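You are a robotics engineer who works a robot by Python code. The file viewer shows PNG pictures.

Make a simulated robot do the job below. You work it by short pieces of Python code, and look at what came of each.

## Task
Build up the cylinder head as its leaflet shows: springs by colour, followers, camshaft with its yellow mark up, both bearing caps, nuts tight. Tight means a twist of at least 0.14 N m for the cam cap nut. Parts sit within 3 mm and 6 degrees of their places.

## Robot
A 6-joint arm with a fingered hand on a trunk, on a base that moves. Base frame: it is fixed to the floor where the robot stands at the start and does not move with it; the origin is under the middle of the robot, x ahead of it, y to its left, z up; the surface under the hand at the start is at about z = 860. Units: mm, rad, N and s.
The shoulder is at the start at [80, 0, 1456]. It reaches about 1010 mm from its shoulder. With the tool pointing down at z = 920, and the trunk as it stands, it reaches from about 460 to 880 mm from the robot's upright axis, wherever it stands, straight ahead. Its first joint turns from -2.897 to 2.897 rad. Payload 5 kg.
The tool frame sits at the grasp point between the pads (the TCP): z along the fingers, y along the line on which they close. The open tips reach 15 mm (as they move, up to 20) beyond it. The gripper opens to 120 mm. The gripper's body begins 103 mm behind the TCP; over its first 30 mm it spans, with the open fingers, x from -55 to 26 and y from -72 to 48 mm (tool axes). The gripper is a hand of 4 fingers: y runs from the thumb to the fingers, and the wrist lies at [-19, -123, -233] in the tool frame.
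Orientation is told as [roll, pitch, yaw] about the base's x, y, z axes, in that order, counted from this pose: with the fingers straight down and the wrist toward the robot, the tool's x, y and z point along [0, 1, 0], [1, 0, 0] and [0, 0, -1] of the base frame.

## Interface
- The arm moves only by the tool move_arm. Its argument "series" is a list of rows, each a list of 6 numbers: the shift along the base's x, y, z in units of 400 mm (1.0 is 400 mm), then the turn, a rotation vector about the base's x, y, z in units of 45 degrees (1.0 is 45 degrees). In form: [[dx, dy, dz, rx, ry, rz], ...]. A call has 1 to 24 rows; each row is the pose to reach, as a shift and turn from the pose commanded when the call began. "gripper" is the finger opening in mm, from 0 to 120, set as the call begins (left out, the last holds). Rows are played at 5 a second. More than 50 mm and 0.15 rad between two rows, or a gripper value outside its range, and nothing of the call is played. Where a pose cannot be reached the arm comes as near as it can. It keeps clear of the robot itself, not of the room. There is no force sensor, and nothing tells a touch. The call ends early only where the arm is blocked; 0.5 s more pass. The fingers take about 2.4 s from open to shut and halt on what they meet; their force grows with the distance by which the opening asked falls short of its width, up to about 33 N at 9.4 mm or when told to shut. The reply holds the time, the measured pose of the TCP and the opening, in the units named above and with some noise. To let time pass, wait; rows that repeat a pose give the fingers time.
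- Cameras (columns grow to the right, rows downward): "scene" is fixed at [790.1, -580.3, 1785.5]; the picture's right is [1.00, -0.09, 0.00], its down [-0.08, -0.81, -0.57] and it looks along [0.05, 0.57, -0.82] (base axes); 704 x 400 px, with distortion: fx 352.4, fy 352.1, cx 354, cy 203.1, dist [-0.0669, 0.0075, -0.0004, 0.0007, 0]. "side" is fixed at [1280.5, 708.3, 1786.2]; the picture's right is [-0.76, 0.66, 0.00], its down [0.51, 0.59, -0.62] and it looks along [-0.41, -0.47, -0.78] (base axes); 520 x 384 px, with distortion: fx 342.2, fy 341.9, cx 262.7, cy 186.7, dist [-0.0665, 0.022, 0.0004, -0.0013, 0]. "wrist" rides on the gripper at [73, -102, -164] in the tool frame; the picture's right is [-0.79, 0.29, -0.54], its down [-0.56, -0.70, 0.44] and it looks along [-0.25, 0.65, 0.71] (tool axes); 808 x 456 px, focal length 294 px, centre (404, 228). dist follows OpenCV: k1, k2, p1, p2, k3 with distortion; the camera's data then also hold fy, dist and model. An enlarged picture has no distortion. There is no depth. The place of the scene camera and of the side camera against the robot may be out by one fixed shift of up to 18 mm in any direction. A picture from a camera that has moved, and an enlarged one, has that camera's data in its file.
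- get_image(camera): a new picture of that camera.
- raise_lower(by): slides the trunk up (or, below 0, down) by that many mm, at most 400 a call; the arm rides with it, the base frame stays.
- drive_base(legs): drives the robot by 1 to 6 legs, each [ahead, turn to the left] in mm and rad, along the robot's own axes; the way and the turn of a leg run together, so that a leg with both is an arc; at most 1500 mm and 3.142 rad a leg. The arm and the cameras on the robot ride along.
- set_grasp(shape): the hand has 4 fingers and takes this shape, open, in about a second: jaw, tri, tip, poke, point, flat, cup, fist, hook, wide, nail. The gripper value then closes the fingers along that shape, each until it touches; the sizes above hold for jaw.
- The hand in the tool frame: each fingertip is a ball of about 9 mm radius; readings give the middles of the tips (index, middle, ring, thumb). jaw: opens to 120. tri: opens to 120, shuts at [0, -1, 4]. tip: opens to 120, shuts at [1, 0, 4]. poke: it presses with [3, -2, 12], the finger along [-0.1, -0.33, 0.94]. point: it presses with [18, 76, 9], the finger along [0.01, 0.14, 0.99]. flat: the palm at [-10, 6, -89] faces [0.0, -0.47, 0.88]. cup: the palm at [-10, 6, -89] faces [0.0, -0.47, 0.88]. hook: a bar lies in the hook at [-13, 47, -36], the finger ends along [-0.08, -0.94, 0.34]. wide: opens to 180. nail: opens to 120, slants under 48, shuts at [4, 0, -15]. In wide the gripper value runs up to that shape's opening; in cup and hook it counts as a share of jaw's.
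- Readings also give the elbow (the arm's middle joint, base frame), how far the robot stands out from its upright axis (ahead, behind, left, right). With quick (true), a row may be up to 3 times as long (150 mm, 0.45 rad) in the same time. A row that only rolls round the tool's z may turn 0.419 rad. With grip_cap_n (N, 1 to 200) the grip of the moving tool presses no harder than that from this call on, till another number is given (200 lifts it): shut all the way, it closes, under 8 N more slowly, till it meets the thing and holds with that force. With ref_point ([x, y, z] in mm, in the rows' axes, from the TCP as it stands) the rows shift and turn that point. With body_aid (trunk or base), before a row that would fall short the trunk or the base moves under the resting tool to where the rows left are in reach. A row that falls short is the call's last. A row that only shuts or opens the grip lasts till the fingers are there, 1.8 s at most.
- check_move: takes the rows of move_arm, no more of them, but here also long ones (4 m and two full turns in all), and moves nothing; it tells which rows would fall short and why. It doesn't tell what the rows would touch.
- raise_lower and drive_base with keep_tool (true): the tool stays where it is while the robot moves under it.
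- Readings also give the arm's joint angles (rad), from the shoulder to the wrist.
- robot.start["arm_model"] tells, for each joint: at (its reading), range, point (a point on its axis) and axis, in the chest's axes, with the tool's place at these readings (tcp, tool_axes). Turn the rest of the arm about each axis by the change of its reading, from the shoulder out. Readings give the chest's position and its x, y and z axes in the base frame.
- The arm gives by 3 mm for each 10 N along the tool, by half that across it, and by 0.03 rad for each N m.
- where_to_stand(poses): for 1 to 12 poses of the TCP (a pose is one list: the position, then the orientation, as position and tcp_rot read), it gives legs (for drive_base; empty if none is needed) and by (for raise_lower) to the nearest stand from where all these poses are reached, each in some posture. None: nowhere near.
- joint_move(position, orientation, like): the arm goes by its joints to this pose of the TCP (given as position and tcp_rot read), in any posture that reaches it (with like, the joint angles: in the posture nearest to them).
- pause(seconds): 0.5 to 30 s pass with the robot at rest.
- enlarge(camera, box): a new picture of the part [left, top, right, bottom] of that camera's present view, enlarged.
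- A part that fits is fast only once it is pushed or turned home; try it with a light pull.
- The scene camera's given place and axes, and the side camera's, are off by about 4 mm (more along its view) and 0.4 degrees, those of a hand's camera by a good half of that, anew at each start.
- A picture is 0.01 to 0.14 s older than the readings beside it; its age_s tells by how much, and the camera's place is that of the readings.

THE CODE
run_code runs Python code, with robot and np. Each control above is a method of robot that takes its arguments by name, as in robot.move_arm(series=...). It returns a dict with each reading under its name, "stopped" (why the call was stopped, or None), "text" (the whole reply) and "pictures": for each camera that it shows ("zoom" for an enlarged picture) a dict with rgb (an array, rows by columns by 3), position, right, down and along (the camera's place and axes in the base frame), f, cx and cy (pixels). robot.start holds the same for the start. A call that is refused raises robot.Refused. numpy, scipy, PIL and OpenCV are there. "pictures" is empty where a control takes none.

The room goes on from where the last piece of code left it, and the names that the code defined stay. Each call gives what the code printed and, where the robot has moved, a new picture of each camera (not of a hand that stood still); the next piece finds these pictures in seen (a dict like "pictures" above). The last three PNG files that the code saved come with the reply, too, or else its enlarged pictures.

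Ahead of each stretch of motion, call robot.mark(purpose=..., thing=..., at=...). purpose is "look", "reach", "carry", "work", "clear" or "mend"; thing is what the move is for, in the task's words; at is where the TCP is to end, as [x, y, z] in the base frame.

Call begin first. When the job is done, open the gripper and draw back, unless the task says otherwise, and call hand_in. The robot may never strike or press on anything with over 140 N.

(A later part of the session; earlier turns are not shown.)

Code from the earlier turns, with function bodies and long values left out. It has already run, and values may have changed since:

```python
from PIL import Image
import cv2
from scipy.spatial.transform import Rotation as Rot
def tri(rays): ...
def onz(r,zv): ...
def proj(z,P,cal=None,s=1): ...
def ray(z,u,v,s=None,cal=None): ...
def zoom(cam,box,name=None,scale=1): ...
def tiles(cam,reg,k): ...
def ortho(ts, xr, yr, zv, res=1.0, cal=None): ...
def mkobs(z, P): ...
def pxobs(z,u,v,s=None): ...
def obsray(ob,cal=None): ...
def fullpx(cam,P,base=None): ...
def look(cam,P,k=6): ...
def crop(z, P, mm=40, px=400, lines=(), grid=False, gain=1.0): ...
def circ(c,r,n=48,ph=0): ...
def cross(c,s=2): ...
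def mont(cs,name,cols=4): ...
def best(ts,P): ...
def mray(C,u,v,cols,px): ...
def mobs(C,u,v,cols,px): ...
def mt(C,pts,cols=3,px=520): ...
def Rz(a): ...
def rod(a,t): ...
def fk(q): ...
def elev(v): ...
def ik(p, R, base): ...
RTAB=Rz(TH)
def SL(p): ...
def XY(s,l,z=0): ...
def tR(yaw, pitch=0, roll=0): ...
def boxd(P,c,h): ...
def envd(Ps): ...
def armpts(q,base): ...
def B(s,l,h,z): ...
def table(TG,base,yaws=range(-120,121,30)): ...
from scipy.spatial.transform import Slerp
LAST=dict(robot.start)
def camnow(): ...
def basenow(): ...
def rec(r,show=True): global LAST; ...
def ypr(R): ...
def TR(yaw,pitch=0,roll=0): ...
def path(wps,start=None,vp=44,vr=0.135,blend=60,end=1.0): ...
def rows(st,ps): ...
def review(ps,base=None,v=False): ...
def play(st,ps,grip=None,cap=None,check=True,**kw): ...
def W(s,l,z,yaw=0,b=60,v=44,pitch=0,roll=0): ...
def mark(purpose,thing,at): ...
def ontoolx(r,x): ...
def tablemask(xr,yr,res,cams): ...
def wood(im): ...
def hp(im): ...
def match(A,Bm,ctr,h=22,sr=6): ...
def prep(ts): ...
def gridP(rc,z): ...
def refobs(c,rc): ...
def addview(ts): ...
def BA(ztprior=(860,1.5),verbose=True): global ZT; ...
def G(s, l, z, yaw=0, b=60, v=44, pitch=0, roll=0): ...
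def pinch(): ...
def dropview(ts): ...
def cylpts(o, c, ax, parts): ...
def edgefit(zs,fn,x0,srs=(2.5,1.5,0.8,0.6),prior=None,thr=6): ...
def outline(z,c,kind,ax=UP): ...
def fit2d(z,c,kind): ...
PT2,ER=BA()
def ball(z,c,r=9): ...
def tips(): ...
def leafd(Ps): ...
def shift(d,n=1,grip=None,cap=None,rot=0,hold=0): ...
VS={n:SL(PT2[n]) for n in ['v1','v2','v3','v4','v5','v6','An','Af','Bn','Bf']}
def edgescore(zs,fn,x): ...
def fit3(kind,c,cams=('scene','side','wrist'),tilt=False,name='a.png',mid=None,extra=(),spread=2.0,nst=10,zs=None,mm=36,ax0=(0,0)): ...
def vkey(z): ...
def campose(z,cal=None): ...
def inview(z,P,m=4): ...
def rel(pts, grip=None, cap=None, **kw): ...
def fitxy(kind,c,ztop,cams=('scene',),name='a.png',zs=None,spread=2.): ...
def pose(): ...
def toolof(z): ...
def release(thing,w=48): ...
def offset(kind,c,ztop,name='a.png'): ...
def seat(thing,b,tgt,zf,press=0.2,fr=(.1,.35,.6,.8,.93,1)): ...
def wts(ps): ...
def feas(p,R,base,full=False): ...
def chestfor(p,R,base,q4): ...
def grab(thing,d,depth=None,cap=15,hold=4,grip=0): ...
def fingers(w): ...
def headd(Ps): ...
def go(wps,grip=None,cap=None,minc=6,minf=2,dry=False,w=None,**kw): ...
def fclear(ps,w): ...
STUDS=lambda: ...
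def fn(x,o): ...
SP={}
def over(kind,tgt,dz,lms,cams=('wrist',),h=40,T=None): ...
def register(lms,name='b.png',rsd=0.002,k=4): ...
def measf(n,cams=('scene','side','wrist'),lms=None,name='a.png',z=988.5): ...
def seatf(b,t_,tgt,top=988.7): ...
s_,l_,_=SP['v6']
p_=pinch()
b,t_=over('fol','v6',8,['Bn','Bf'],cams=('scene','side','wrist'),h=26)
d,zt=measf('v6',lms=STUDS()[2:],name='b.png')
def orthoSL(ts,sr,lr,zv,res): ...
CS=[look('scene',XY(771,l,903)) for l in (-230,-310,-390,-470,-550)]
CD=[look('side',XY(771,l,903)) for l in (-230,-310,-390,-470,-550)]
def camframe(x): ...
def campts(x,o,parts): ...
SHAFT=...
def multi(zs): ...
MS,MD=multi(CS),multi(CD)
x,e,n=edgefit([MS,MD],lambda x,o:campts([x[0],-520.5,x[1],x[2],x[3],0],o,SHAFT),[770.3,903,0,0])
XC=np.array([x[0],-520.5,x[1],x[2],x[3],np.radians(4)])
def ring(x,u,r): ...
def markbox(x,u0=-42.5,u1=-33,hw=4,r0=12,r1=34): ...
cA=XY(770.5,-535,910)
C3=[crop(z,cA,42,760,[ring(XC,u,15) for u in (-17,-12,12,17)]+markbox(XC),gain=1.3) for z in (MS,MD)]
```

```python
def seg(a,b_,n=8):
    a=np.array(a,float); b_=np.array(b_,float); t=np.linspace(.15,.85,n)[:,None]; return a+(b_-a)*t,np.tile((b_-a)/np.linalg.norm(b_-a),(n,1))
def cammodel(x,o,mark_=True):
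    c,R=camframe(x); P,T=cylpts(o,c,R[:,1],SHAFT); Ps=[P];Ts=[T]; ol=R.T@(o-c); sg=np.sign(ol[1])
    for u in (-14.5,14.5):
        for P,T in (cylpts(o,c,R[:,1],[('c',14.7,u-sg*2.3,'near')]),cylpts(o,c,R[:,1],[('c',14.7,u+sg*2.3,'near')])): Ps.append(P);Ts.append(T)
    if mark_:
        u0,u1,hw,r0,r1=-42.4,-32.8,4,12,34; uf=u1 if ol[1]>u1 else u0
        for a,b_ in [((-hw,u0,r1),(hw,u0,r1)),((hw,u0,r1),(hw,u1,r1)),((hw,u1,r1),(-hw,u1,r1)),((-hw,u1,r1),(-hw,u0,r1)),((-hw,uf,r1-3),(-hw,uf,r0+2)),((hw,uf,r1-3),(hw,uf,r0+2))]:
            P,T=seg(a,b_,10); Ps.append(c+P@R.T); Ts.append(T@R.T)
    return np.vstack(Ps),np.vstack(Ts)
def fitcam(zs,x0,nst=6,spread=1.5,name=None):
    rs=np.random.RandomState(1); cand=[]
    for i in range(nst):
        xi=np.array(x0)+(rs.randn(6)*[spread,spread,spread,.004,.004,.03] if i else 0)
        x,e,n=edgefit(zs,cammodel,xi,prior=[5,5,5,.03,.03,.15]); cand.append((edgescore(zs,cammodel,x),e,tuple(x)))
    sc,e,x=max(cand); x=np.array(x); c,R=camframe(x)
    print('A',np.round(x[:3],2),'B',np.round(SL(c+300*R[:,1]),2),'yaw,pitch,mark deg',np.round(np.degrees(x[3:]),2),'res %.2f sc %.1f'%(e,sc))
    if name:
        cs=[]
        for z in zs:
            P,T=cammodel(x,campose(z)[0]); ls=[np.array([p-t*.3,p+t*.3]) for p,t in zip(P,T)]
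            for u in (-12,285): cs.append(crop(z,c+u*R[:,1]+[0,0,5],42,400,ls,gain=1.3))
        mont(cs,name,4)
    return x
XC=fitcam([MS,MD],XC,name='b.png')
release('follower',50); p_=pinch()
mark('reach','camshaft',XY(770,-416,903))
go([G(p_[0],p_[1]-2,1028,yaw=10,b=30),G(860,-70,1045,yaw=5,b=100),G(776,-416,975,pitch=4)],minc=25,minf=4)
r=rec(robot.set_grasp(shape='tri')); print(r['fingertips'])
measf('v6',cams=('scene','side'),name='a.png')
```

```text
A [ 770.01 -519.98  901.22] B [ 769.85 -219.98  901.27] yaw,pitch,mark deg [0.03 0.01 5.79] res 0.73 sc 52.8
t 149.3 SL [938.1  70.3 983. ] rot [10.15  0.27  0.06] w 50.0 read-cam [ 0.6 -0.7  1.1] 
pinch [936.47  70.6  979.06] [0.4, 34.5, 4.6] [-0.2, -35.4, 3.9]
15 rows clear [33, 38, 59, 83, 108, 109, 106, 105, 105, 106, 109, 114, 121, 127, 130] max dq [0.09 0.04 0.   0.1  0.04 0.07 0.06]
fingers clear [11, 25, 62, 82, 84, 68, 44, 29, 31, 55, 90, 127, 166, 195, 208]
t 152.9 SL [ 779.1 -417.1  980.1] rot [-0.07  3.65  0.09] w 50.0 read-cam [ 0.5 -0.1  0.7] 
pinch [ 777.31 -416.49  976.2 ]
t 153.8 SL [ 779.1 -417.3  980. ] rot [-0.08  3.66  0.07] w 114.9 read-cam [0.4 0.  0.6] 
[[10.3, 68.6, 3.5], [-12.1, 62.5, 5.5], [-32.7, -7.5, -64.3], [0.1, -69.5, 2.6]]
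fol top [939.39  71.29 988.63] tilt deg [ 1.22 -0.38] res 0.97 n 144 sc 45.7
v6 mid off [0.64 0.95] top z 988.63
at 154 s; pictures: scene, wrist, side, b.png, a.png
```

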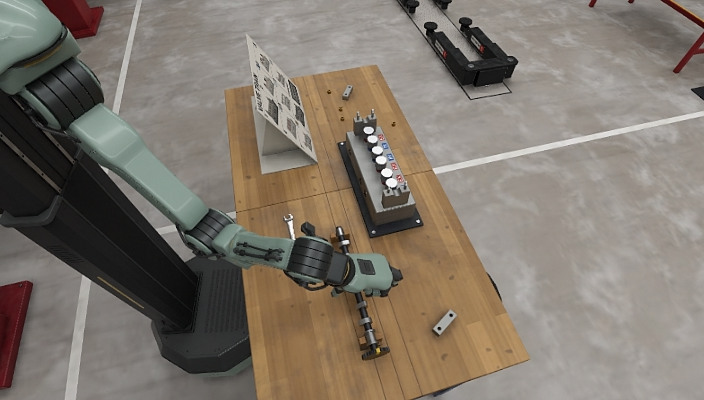

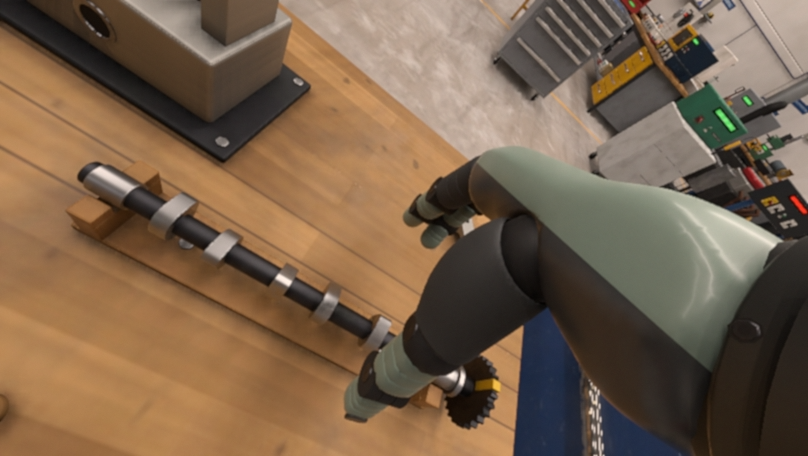

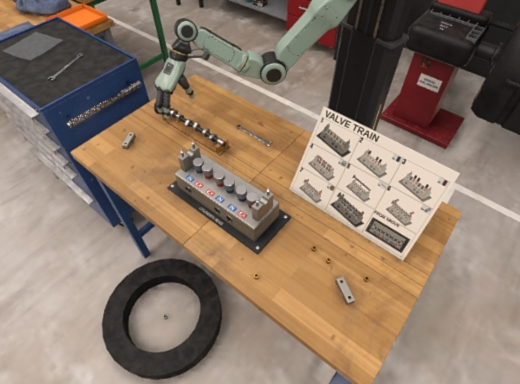

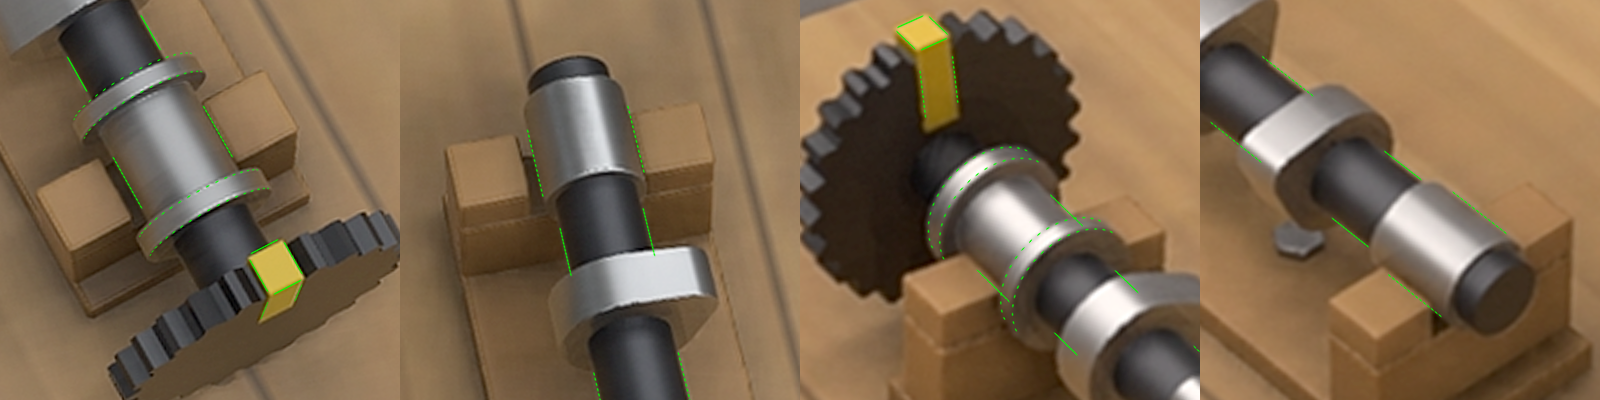

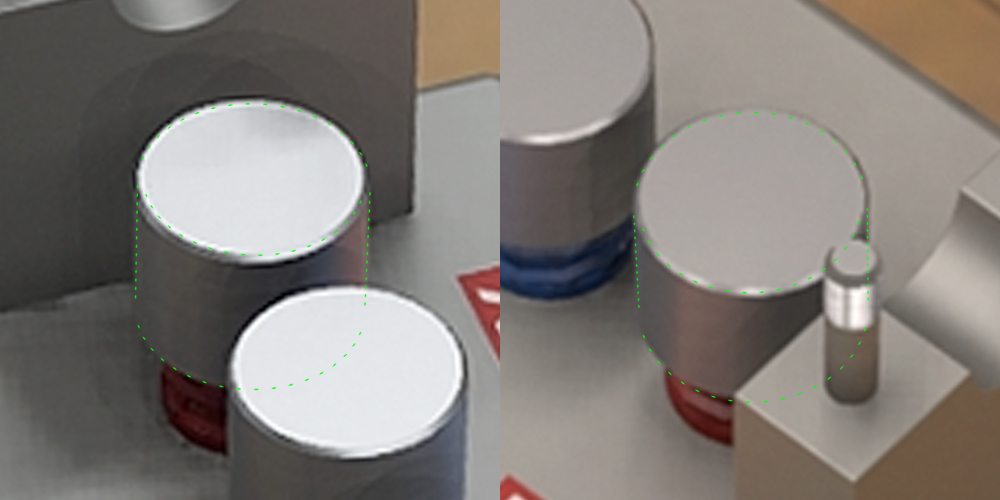

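```python
PO=np.array([-0.9,-1.0,4.])
mark('reach','camshaft',XY(770,-415.5,903))
go([G(771,-415.5,935,pitch=5.5,b=15),G(769,-415,899,pitch=5.5,v=18)],grip=50)
print(LAST['fingertips'])
def wristmulti(pts,k=3): return multi([look('wrist',p,k) for p in pts])
c,R=camframe(XC); MW=wristmulti([c+u*R[:,1] for u in (100,170,250)])
def fitrel(MW,x0):
    fn=lambda y,o:cammodel([y[0],y[1],y[2],y[3],y[4],0],o,False)
    def fn(y,o):
        c,R=camframe([*y,0]); parts=[p for p in SHAFT if p[2]>85]+[('c',11,312,'near'),('c',11,288,'near'),('c',9,317,'all')]
        return cylpts(o,c,R[:,1],parts)
    y,e,n=edgefit([MW],fn,x0[:5],prior=[5,5,5,.02,.02]); return y,e,fn
y,e,fn=fitrel(MW,XC); print(y,e,pinch())
P,T=fn(y,campose(MW)[0]); ls=[np.array([p-t*.3,p+t*.3]) for p,t in zip(P,T)]
mont([crop(MW,c+u*R[:,1],55,700,ls,gain=1.3) for u in (115,280)],'a.png')
cc=XY(770,-415,905); mont([crop(look(cam,cc),cc,55,700,gain=1.3) for cam in ('scene','side')],'b.png')
```

```text
5 rows clear [128, 122, 118, 112, 108] max dq [0.   0.03 0.   0.02 0.02 0.03 0.02]
fingers clear [206, 199, 197, 196, 196]
t 155.3 SL [ 769.4 -412.7  901.1] rot [-0.16  5.54  0.1 ] w 53.6 read-cam [-0.3  0.3  0.5] 
pinch [ 768.02 -413.63  897.25]
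[[11.1, 34.1, 5.0], [-11.1, 33.8, 5.1], [-33.5, -8.0, -66.1], [-0.1, -39.7, 3.3]]
[ 770.88949875 -518.05060211  897.29197396    0.00005098    0.0016236 ] 0.19560365332885152 [ 768.01546903 -413.62906587  897.25113356]
at 155 s; pictures: scene, wrist, side, a.png, b.png
```

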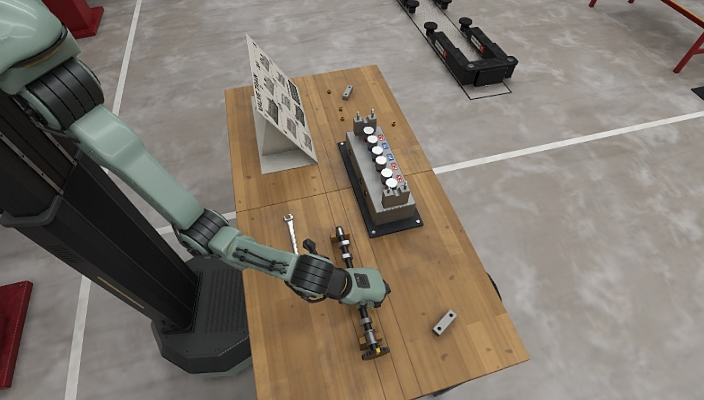

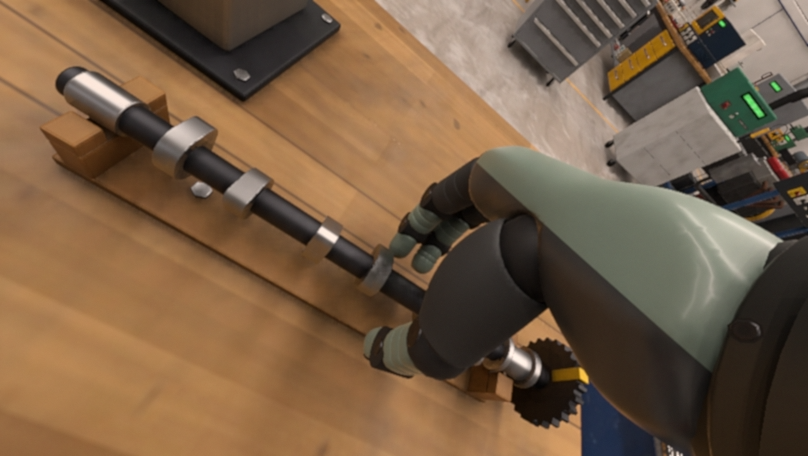

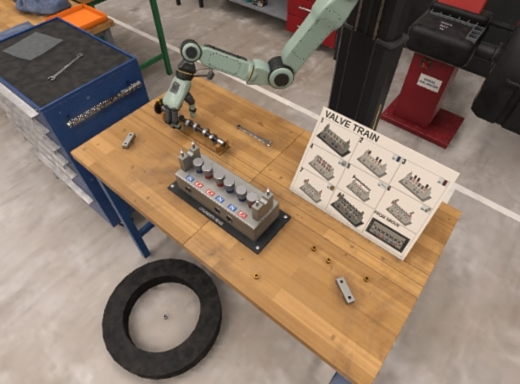

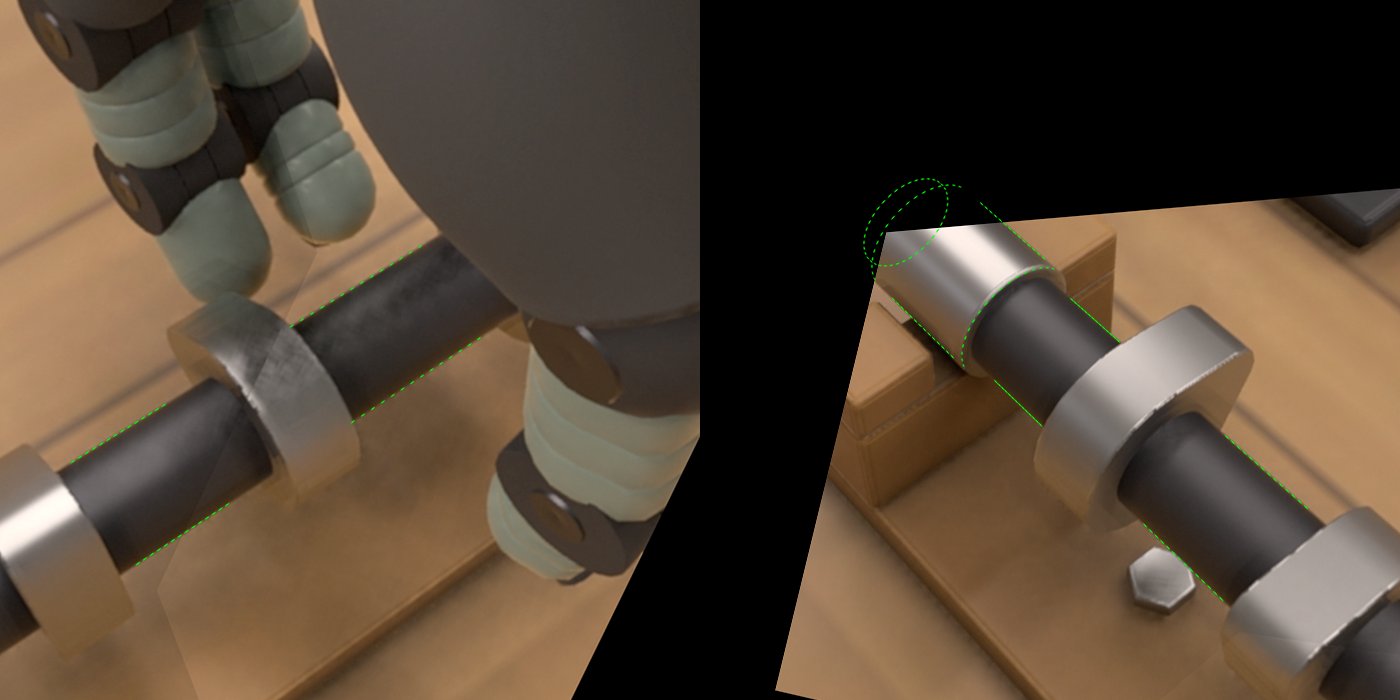

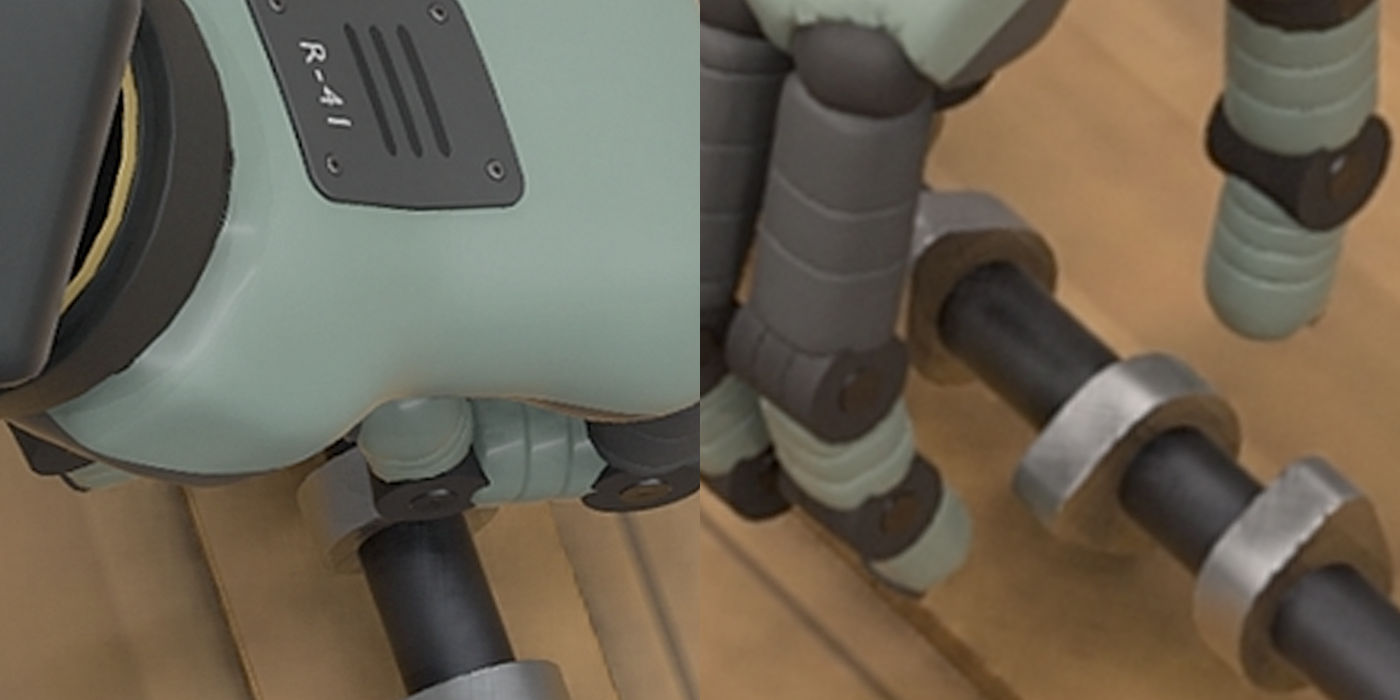

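```python
def setshaft(r1,r2):
    global SHAFT
    SHAFT=[('s',r1,a,b_) for a,b_ in [(22,30),(52,68),(92,118),(142,158),(182,208),(232,248),(272,283)]]+[('s',r2,-6,6),('s',r2,292,308)]
def fnr(y,o):
    setshaft(y[0],y[1]); return campts(XC,o,SHAFT)
y,e,n=edgefit([MS,MD],fnr,[9,11],srs=(1,.6)); print('radii',y,e); setshaft(*y)
c,R=camframe(XC); MW=wristmulti([c+u*R[:,1] for u in (-20,100,170,240,300)])
xw=fitcam([MW],XC+[-1,1.5,-1.5,0,0,0],name='a.png'); print('view fix est',XC[:3]-xw[:3])
cw,Rw=camframe(xw); print('pinch in shaft frame',(XY(*pinch())-cw)@(Rw@rod([0,1,0],-xw[5])))
p,Rt=pose(); f=np.array(LAST['fingertips']); fix=c-cw
z=look('side',cc); mont([crop(z,cc,55,800,[ball(z,p+fix+Rt@f[i]) for i in (0,1,3)],gain=1.3)],'b.png')
```

```text
radii [ 8.76291321 11.08822603] 0.42373336143052553
A [ 768.81 -519.11  901.31] B [ 769.38 -219.12  900.91] yaw,pitch,mark deg [-0.11 -0.08  6.21] res 0.46 sc 22.4
view fix est [ 1.19731301 -0.86857022 -0.09416657]
pinch in shaft frame [ -0.99591777 105.48901826  -3.91938832]
at 155 s; pictures: a.png, b.png
```

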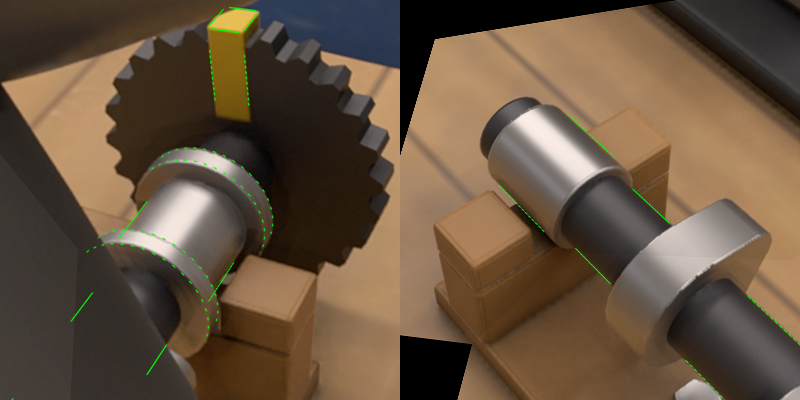

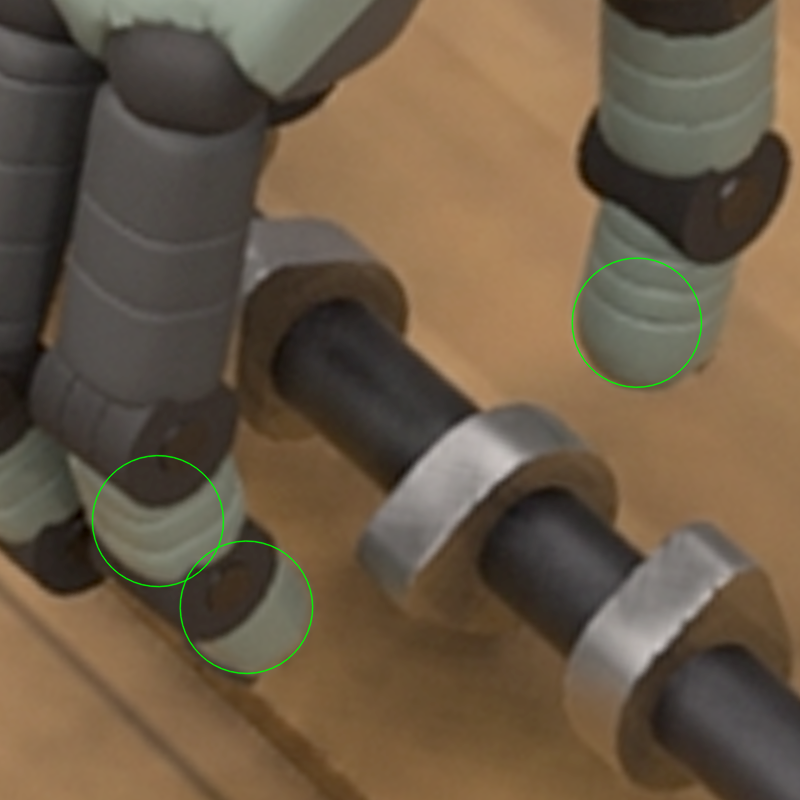

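```python
mark('reach','camshaft',XY(770,-415.5,903))
rel([(1.5,-2.1,2.3)]*6,grip=0,cap=200); print(LAST['fingertips'])
def fixedcam(x,us=(-20,60,140,220,300)):
    c,R=camframe(x); return [multi([look(cam,c+u*R[:,1]) for u in us]) for cam in ('scene','side')]
x1=fitcam(fixedcam(XC),XC,name='b.png')
mark('carry','camshaft',XY(770,-415.5,933))
rel([(0,0,3),(0,0,9),(0,0,18),(0,0,26),(0,0,30)]); print(LAST['fingertips'])
c,R=camframe(x1); cs=[crop(look(cam,c+140*R[:,1]+[0,0,30],1.8),c+140*R[:,1]+[0,0,30],200,750) for cam in ('scene','side')]; mont(cs,'a.png')
```

```text
t 157.0 SL [ 770.1 -415.   904.6] rot [-0.14  5.63 -0.03] w 11.0 read-cam [ 1.2  0.2 -0.6] 
pinch [ 768.74 -415.91  900.68] [11.4, 13.6, 6.3] [0.1, -18.3, 4.1]
[[11.4, 13.6, 6.3], [-11.2, 16.3, 4.8], [-32.8, -8.0, -65.1], [0.1, -18.3, 4.1]]
A [ 769.87 -520.03  901.57] B [ 769.87 -220.03  901.28] yaw,pitch,mark deg [ 0.   -0.05  6.06] res 0.53 sc 43.9
t 159.1 SL [ 770.2 -415.1  934.4] rot [-0.15  5.57 -0.17] w 9.7 read-cam [ 0.5 -0.6 -1.1] 
pinch [ 768.8  -416.01  930.56] [11.8, 12.5, 4.4] [0.0, -16.1, 3.4]
[[11.8, 12.5, 4.4], [-12.7, 13.7, 4.3], [-33.5, -5.3, -78.0], [0.0, -16.1, 3.4]]
at 159 s; pictures: scene, wrist, side, b.png, a.png
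```

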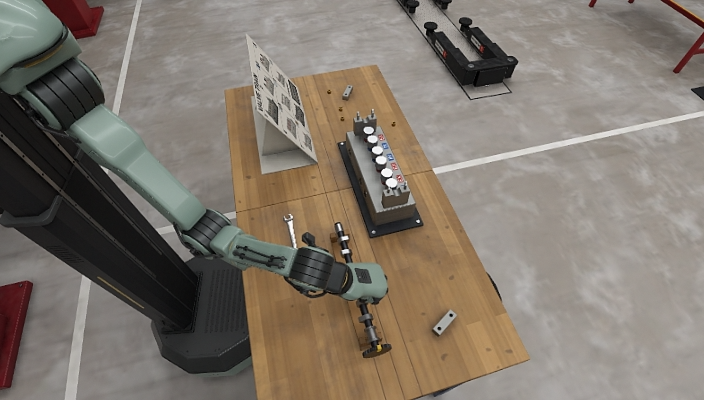

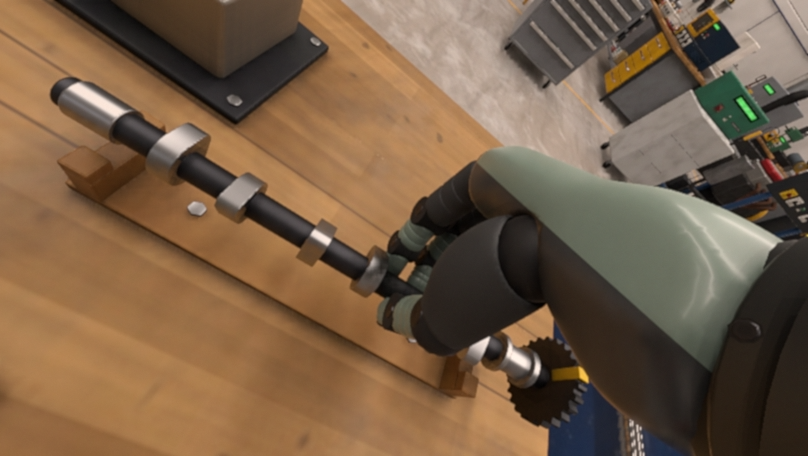

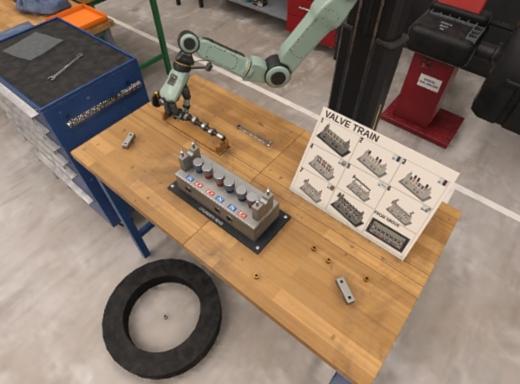

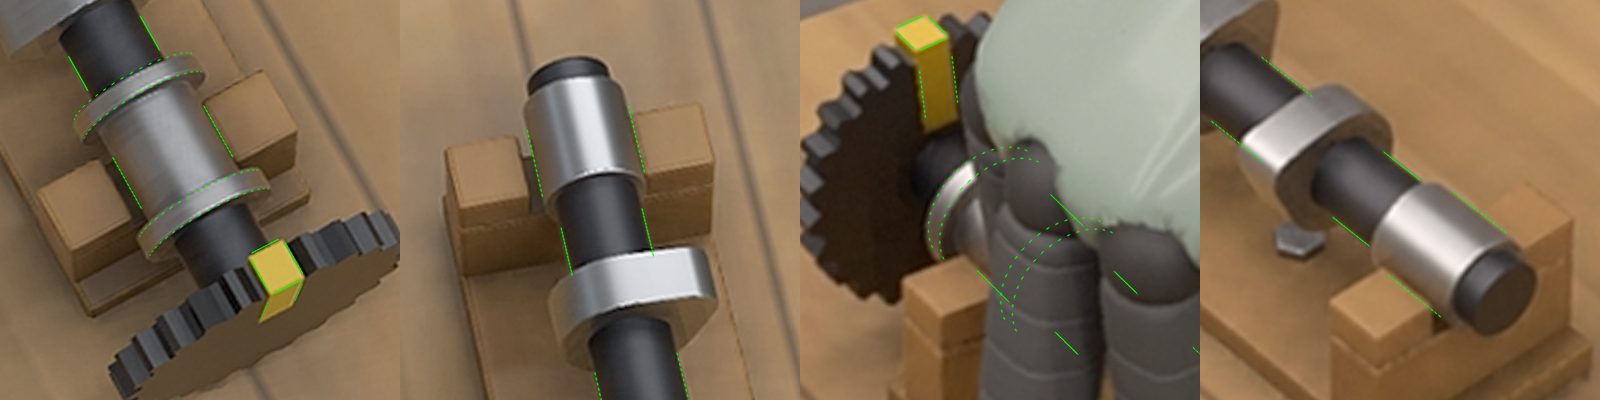

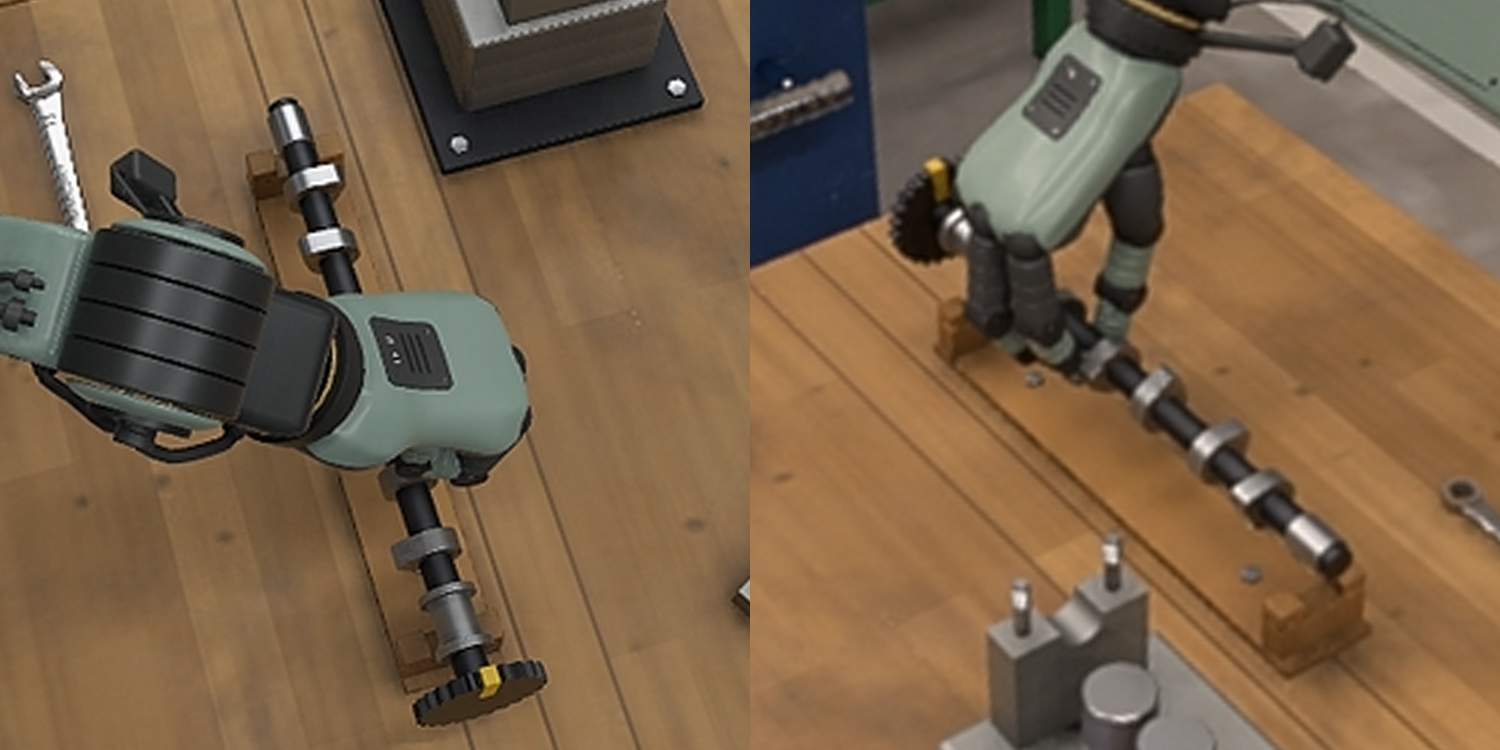

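```python
x2=fitcam(fixedcam(x1+[0,0,29,0,0,0]),x1+[0,0,29,0,0,0],name='b.png',spread=2)
A_=(VS['An']+VS['Af'])/2; B_=(VS['Bn']+VS['Bf'])/2; hyaw=-np.arctan2(B_[0]-A_[0],B_[1]-A_[1]); print(A_,B_,np.degrees(hyaw))
def handfor(xnow,xgoal,st=None):
    p,R=pose() if st is None else st; c0,R0=camframe(xnow); c1,R1=camframe(xgoal); Q=R1@R0.T; return c1+Q@(p-c0),Q@R
XG=lambda z:[A_[0],A_[1],z,hyaw,0,0]
st=pose(); h1=handfor(x2,XG(1078),st); h2=handfor(x2,XG(1025),st); print(SL(h2[0]),ypr(h2[1]))
mark('carry','camshaft',h2[0]-[0,0,20])
go([(st[0]+[0,0,140],st[1],80),(*h1,35),(*h2,0,14)],vp=36,minf=8)
x3=fitcam(fixedcam(XG(1025)),XG(1025),name='a.png',spread=2); print(LAST['fingertips'])
```

```text
A [ 770.02 -521.47  934.61] B [ 767.55 -221.61  925.92] yaw,pitch,mark deg [ 0.47 -1.66  5.75] res 0.66 sc 43.0
[ 938.67352843 -189.69461897 1034.63513019] [ 938.52556983  110.50500587 1034.49688136] 0.028239217422347276
[ 939.36348069  -83.36410709 1028.00446078] [-0.43168586 -0.16710431  1.53955532]
19 rows clear [121, 127, 138, 149, 156, 156, 152, 150, 148, 147, 148, 149, 146, 129, 119, 115, 116, 117, 118] max dq [0.06 0.04 0.   0.04 0.03 0.07 0.06]
fingers clear [204, 210, 220, 221, 207, 180, 150, 118, 86, 57, 35, 33, 52, 76, 83, 80, 72, 64, 60]
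t 163.3 SL [ 940.8  -83.4 1026.2] rot [-0.3  -0.17  1.57] w 8.7 read-cam [ 0.  -0.2 -0.2] 
pinch [ 939.86  -84.16 1022.15]
A [ 939.92 -191.42 1027.04] B [ 945.46  108.52 1025.48] yaw,pitch,mark deg [-1.06 -0.3   0.87] res 0.89 sc 33.9
[[12.2, 14.5, 5.1], [-10.2, 14.1, 4.9], [-33.5, -5.3, -78.0], [1.5, -16.5, 3.3]]
at 163 s; pictures: scene, wrist, side, b.png, a.png
```

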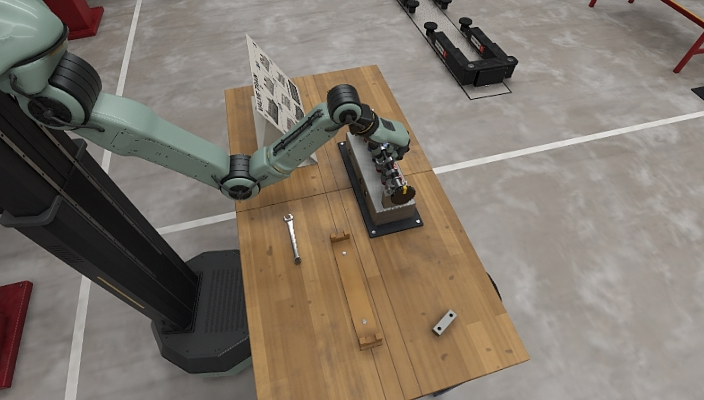

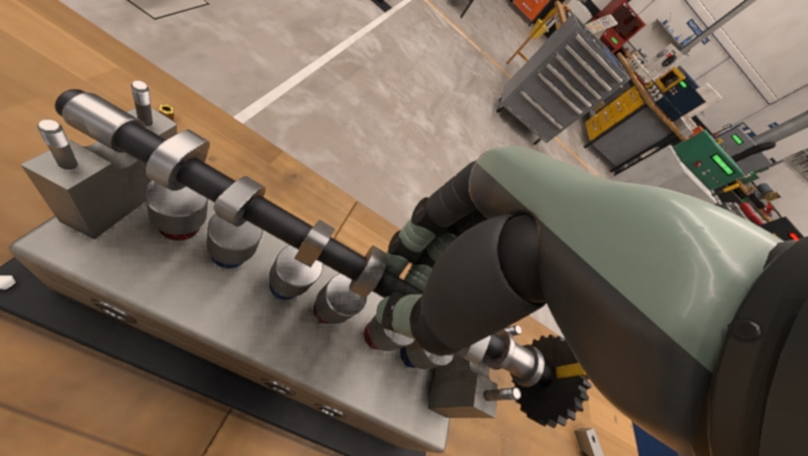

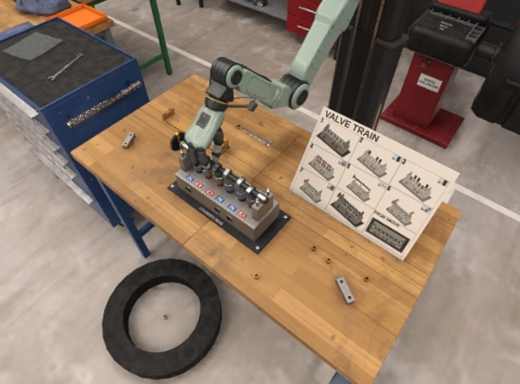

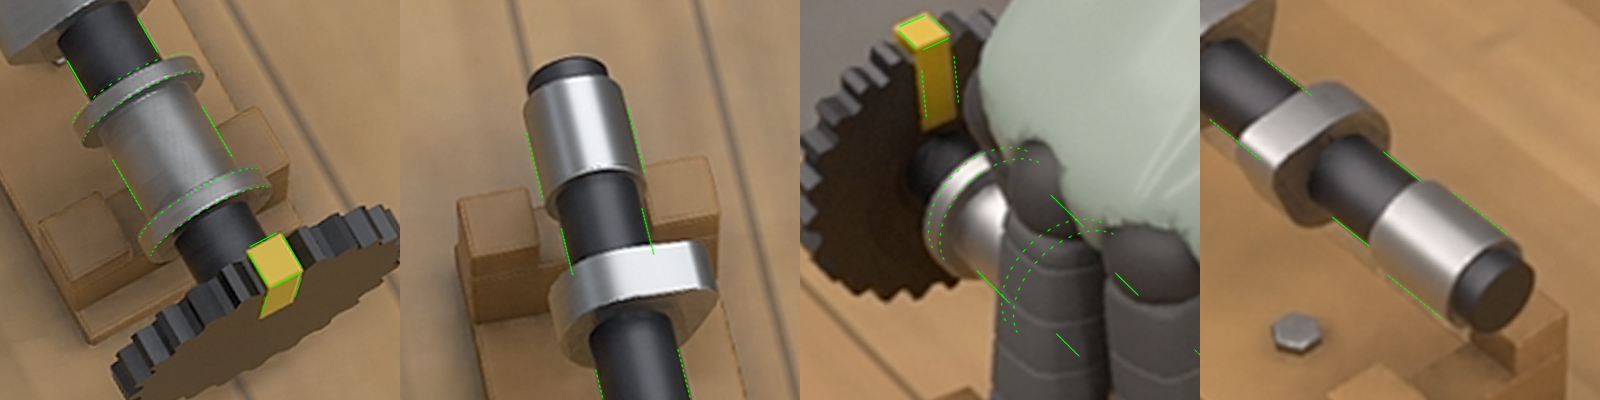

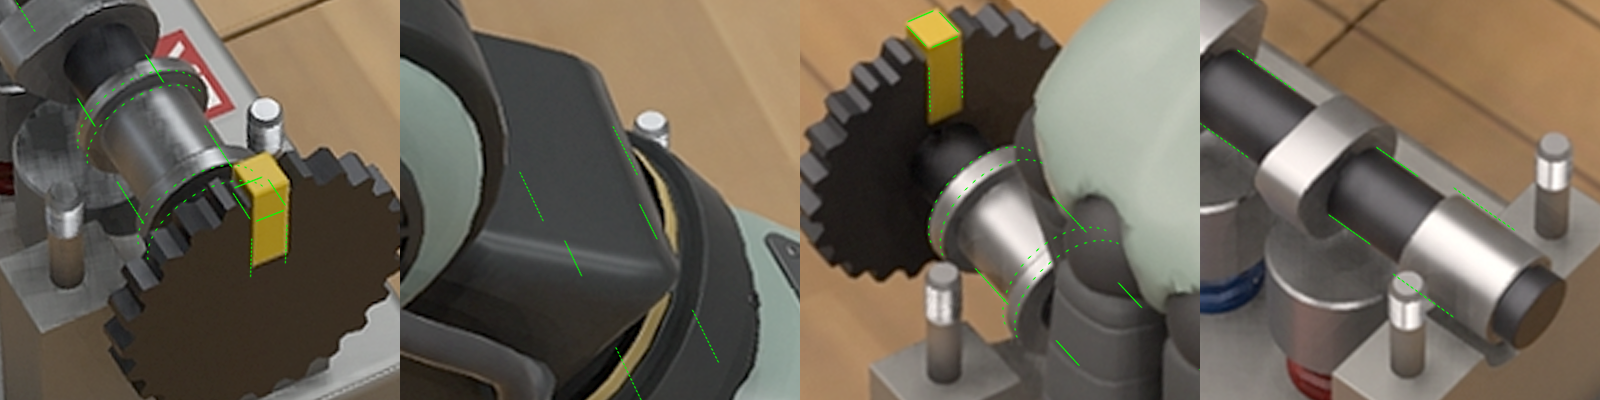

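```python
register([(PT2[n],'stud') for n in ['Bn','Bf','An']],name=None)
def cammodel(x,o,mark_=True):
    c,R=camframe(x); P,T=cylpts(o,c,R[:,1],SHAFT); Ps=[P];Ts=[T]; ol=R.T@(o-c); sg=np.sign(ol[1])
    for u in (-14.5,14.5):
        for P,T in (cylpts(o,c,R[:,1],[('c',14.7,u-sg*2.3,'near')]),cylpts(o,c,R[:,1],[('c',14.7,u+sg*2.3,'near')])): Ps.append(P);Ts.append(T)
    P,T=cylpts(o,c,R[:,1],[('c',10.9,288,'near'),('c',10.9,312,'near')]); Ps.append(P);Ts.append(T)
    u0,u1,hw,r0,r1=-42.4,-32.8,4,12,34; uf=u1 if ol[1]>u1 else u0
    for a,b_ in [((-hw,u0,r1),(hw,u0,r1)),((hw,u0,r1),(hw,u1,r1)),((hw,u1,r1),(-hw,u1,r1)),((-hw,u1,r1),(-hw,u0,r1)),((-hw,uf,r1-3),(-hw,uf,r0+2)),((hw,uf,r1-3),(hw,uf,r0+2)),((-hw,uf,r0),(hw,uf,r0))]:
        P,T=seg(a,b_,12); Ps.append(c+P@R.T); Ts.append(T@R.T)
    return np.vstack(Ps),np.vstack(Ts)
def allviews(x):
    c,R=camframe(x); return fixedcam(x)+[wristmulti([c+u*R[:,1] for u in (-20,130,190,250,300)])]
def fitcam(zs,x0,nst=6,spread=1.5,name=None,asp=.004):
    rs=np.random.RandomState(1); cand=[]
    for i in range(nst):
        xi=np.array(x0,float)
        if i:
            xi+=rs.randn(6)*[spread,spread,spread,asp,asp,.03]
        x,e,n=edgefit(zs,cammodel,xi,prior=[8,8,8,.05,.05,.15]); cand.append((edgescore(zs,cammodel,x),e,tuple(x)))
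    sc,e,x=max(cand); x=np.array(x); c,R=camframe(x)
    print('A',np.round(x[:3],2),'B',np.round(SL(c+300*R[:,1]),2),'yaw,pitch,mark deg',np.round(np.degrees(x[3:]),2),'res %.2f sc %.1f'%(e,sc),np.round(sorted([c_[0] for c_ in cand])[::-1][:5],1))
    if name:
        cs=[]
        for u in (-12,285):
            for z in zs:
                P,T=cammodel(x,campose(z)[0]); ls=[np.array([p-t*.3,p+t*.3]) for p,t in zip(P,T)]
                cs.append(crop(z,c+u*R[:,1]+[0,0,5],42,500,ls,gain=1.3))
        mont(cs,name,len(zs))
    return x
V3=allviews(XG(1025))
x3=fitcam(V3,[940,-187,1032,0,-0.03,0.0],nst=16,spread=2,asp=.008,name='a.png')
```

```text
view fix SL [ 0.6  -1.04  2.47] deg [-0.02  0.02 -0.02] res [0.06 0.04 0.02]
A [ 940.76 -188.98 1029.78] B [ 937.2   110.92 1022.97] yaw,pitch,mark deg [ 0.68 -1.3   0.91] res 0.85 sc 54.0 [54.  54.  53.7 53.1 48.4]
at 163 s; pictures: a.png
```

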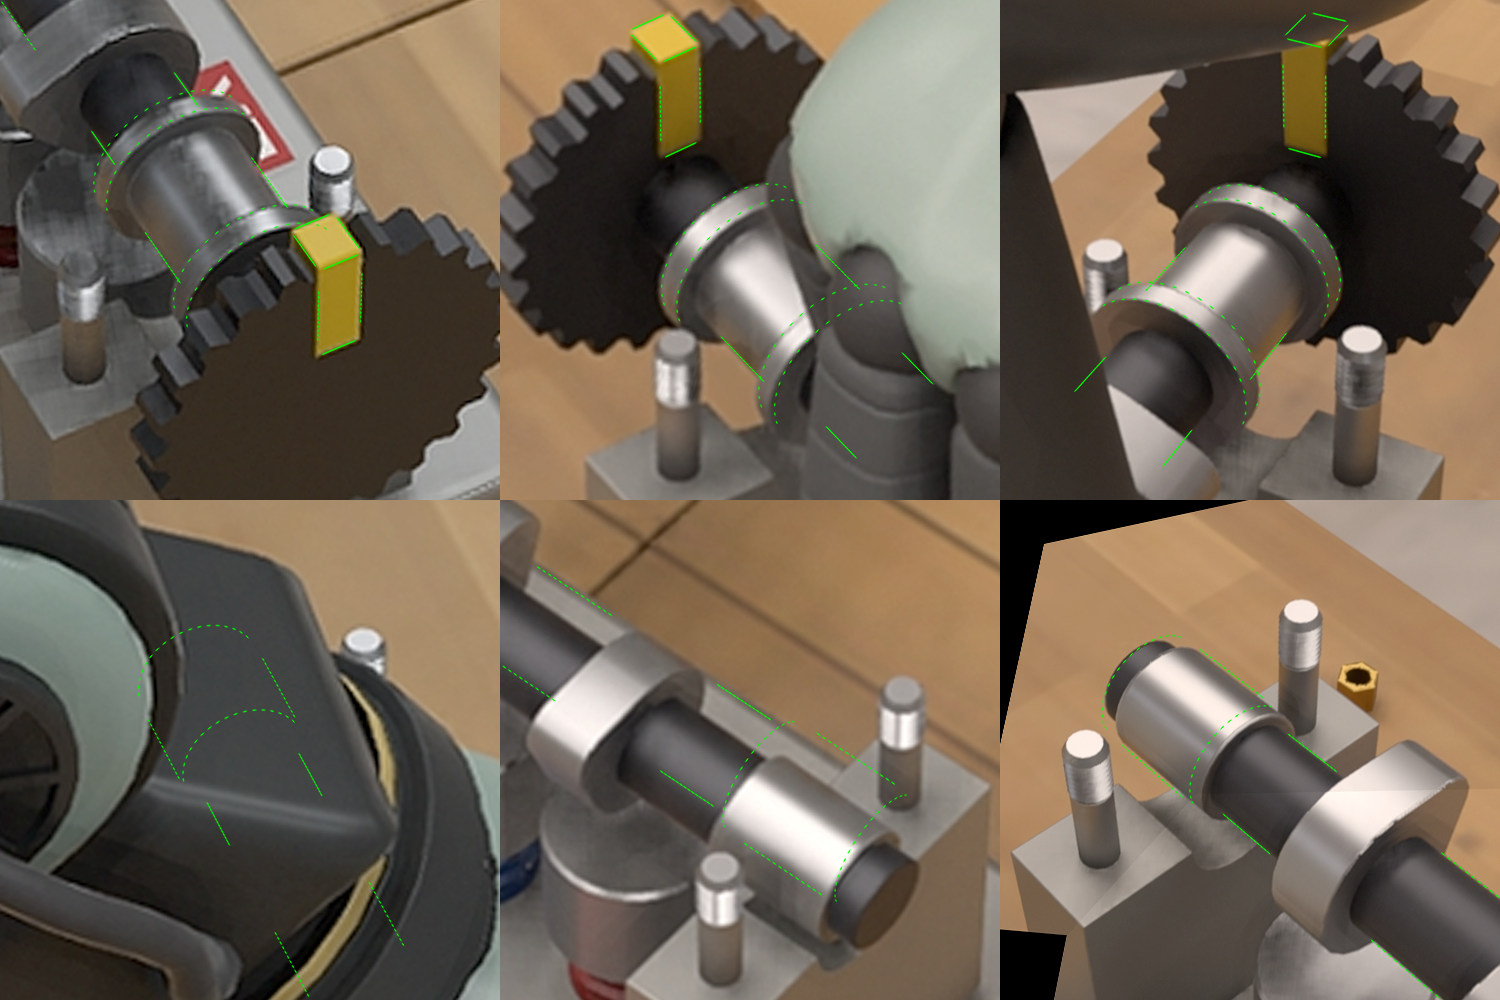

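```python
x3=fitcam(V3,[940.7,-189,1029.8,0.0,-0.042,0.015],nst=8,spread=.5,asp=.004,name='a.png')
```

```text
A [ 940.87 -189.37 1029.35] B [ 940.76  110.37 1017.01] yaw,pitch,mark deg [ 0.02 -2.36  1.49] res 0.65 sc 59.0 [59. 59. 59. 59. 59.]
at 163 s; pictures: a.png
```

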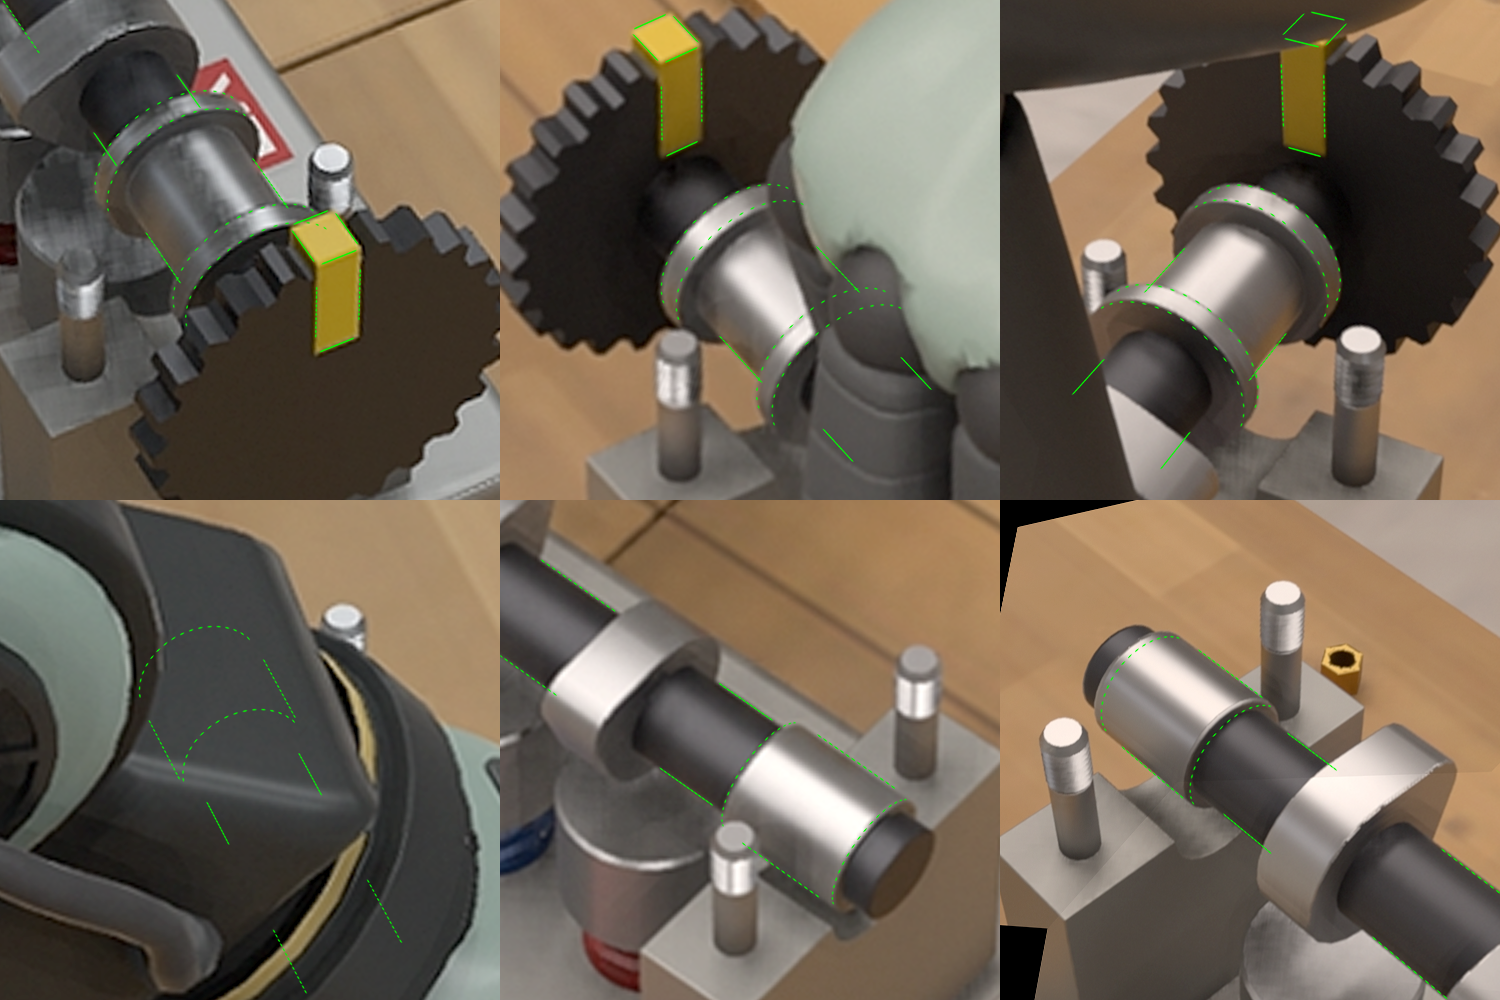

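```python
st=pose(); ps=[handfor(x3,XG(z),st) for z in (1022.5,1018,1012.5,1008,1005.5,1004.3)]
ps[0]=((ps[0][0]*.75+st[0]*.25),Slerp([0,1],Rot.from_matrix([st[1],ps[0][1]]))(.75).as_matrix())
print(fclear(ps,20),[np.round(SL(p-st[0]),1) for p,R in ps])
mark('carry','camshaft',ps[-1][0])
r=play(st,ps); print(r['fingertips'])
register([(PT2[n],'stud') for n in ['Bn','Bf','An']],name=None)
x4=fitcam(allviews(XG(1004.5)),XG(1004.8),nst=8,spread=1.2,asp=.004,name='a.png')
```

```text
[57, 54, 52, 51, 50, 48] [array([-1.7, -0.3, -1.9]), array([-2.3, -0.4, -7. ]), array([ -2.3,  -0.4, -12.5]), array([ -2.3,  -0.4, -17. ]), array([ -2.3,  -0.4, -19.5]), array([ -2.3,  -0.4, -20.7])]
t 165.0 SL [ 937.1  -83.4 1007.3] rot [-0.5  -1.3   3.96] w 8.4 read-cam [ 1.5 -0.2 -0.3] 
[[12.2, 14.5, 5.1], [-10.2, 14.1, 4.9], [-33.5, -5.3, -78.0], [1.5, -16.5, 3.3]]
view fix SL [ 1.65 -0.97  1.1 ] deg [-0.02 -0.01  0.03] res [0.01 0.01 0.02]
A [ 938.47 -189.03 1005.12] B [ 938.04  110.97 1005.67] yaw,pitch,mark deg [0.08 0.11 0.57] res 0.82 sc 55.7 [55.7 55.6 55.5 55.5 55.5]
at 165 s; pictures: scene, wrist, side, a.png
```

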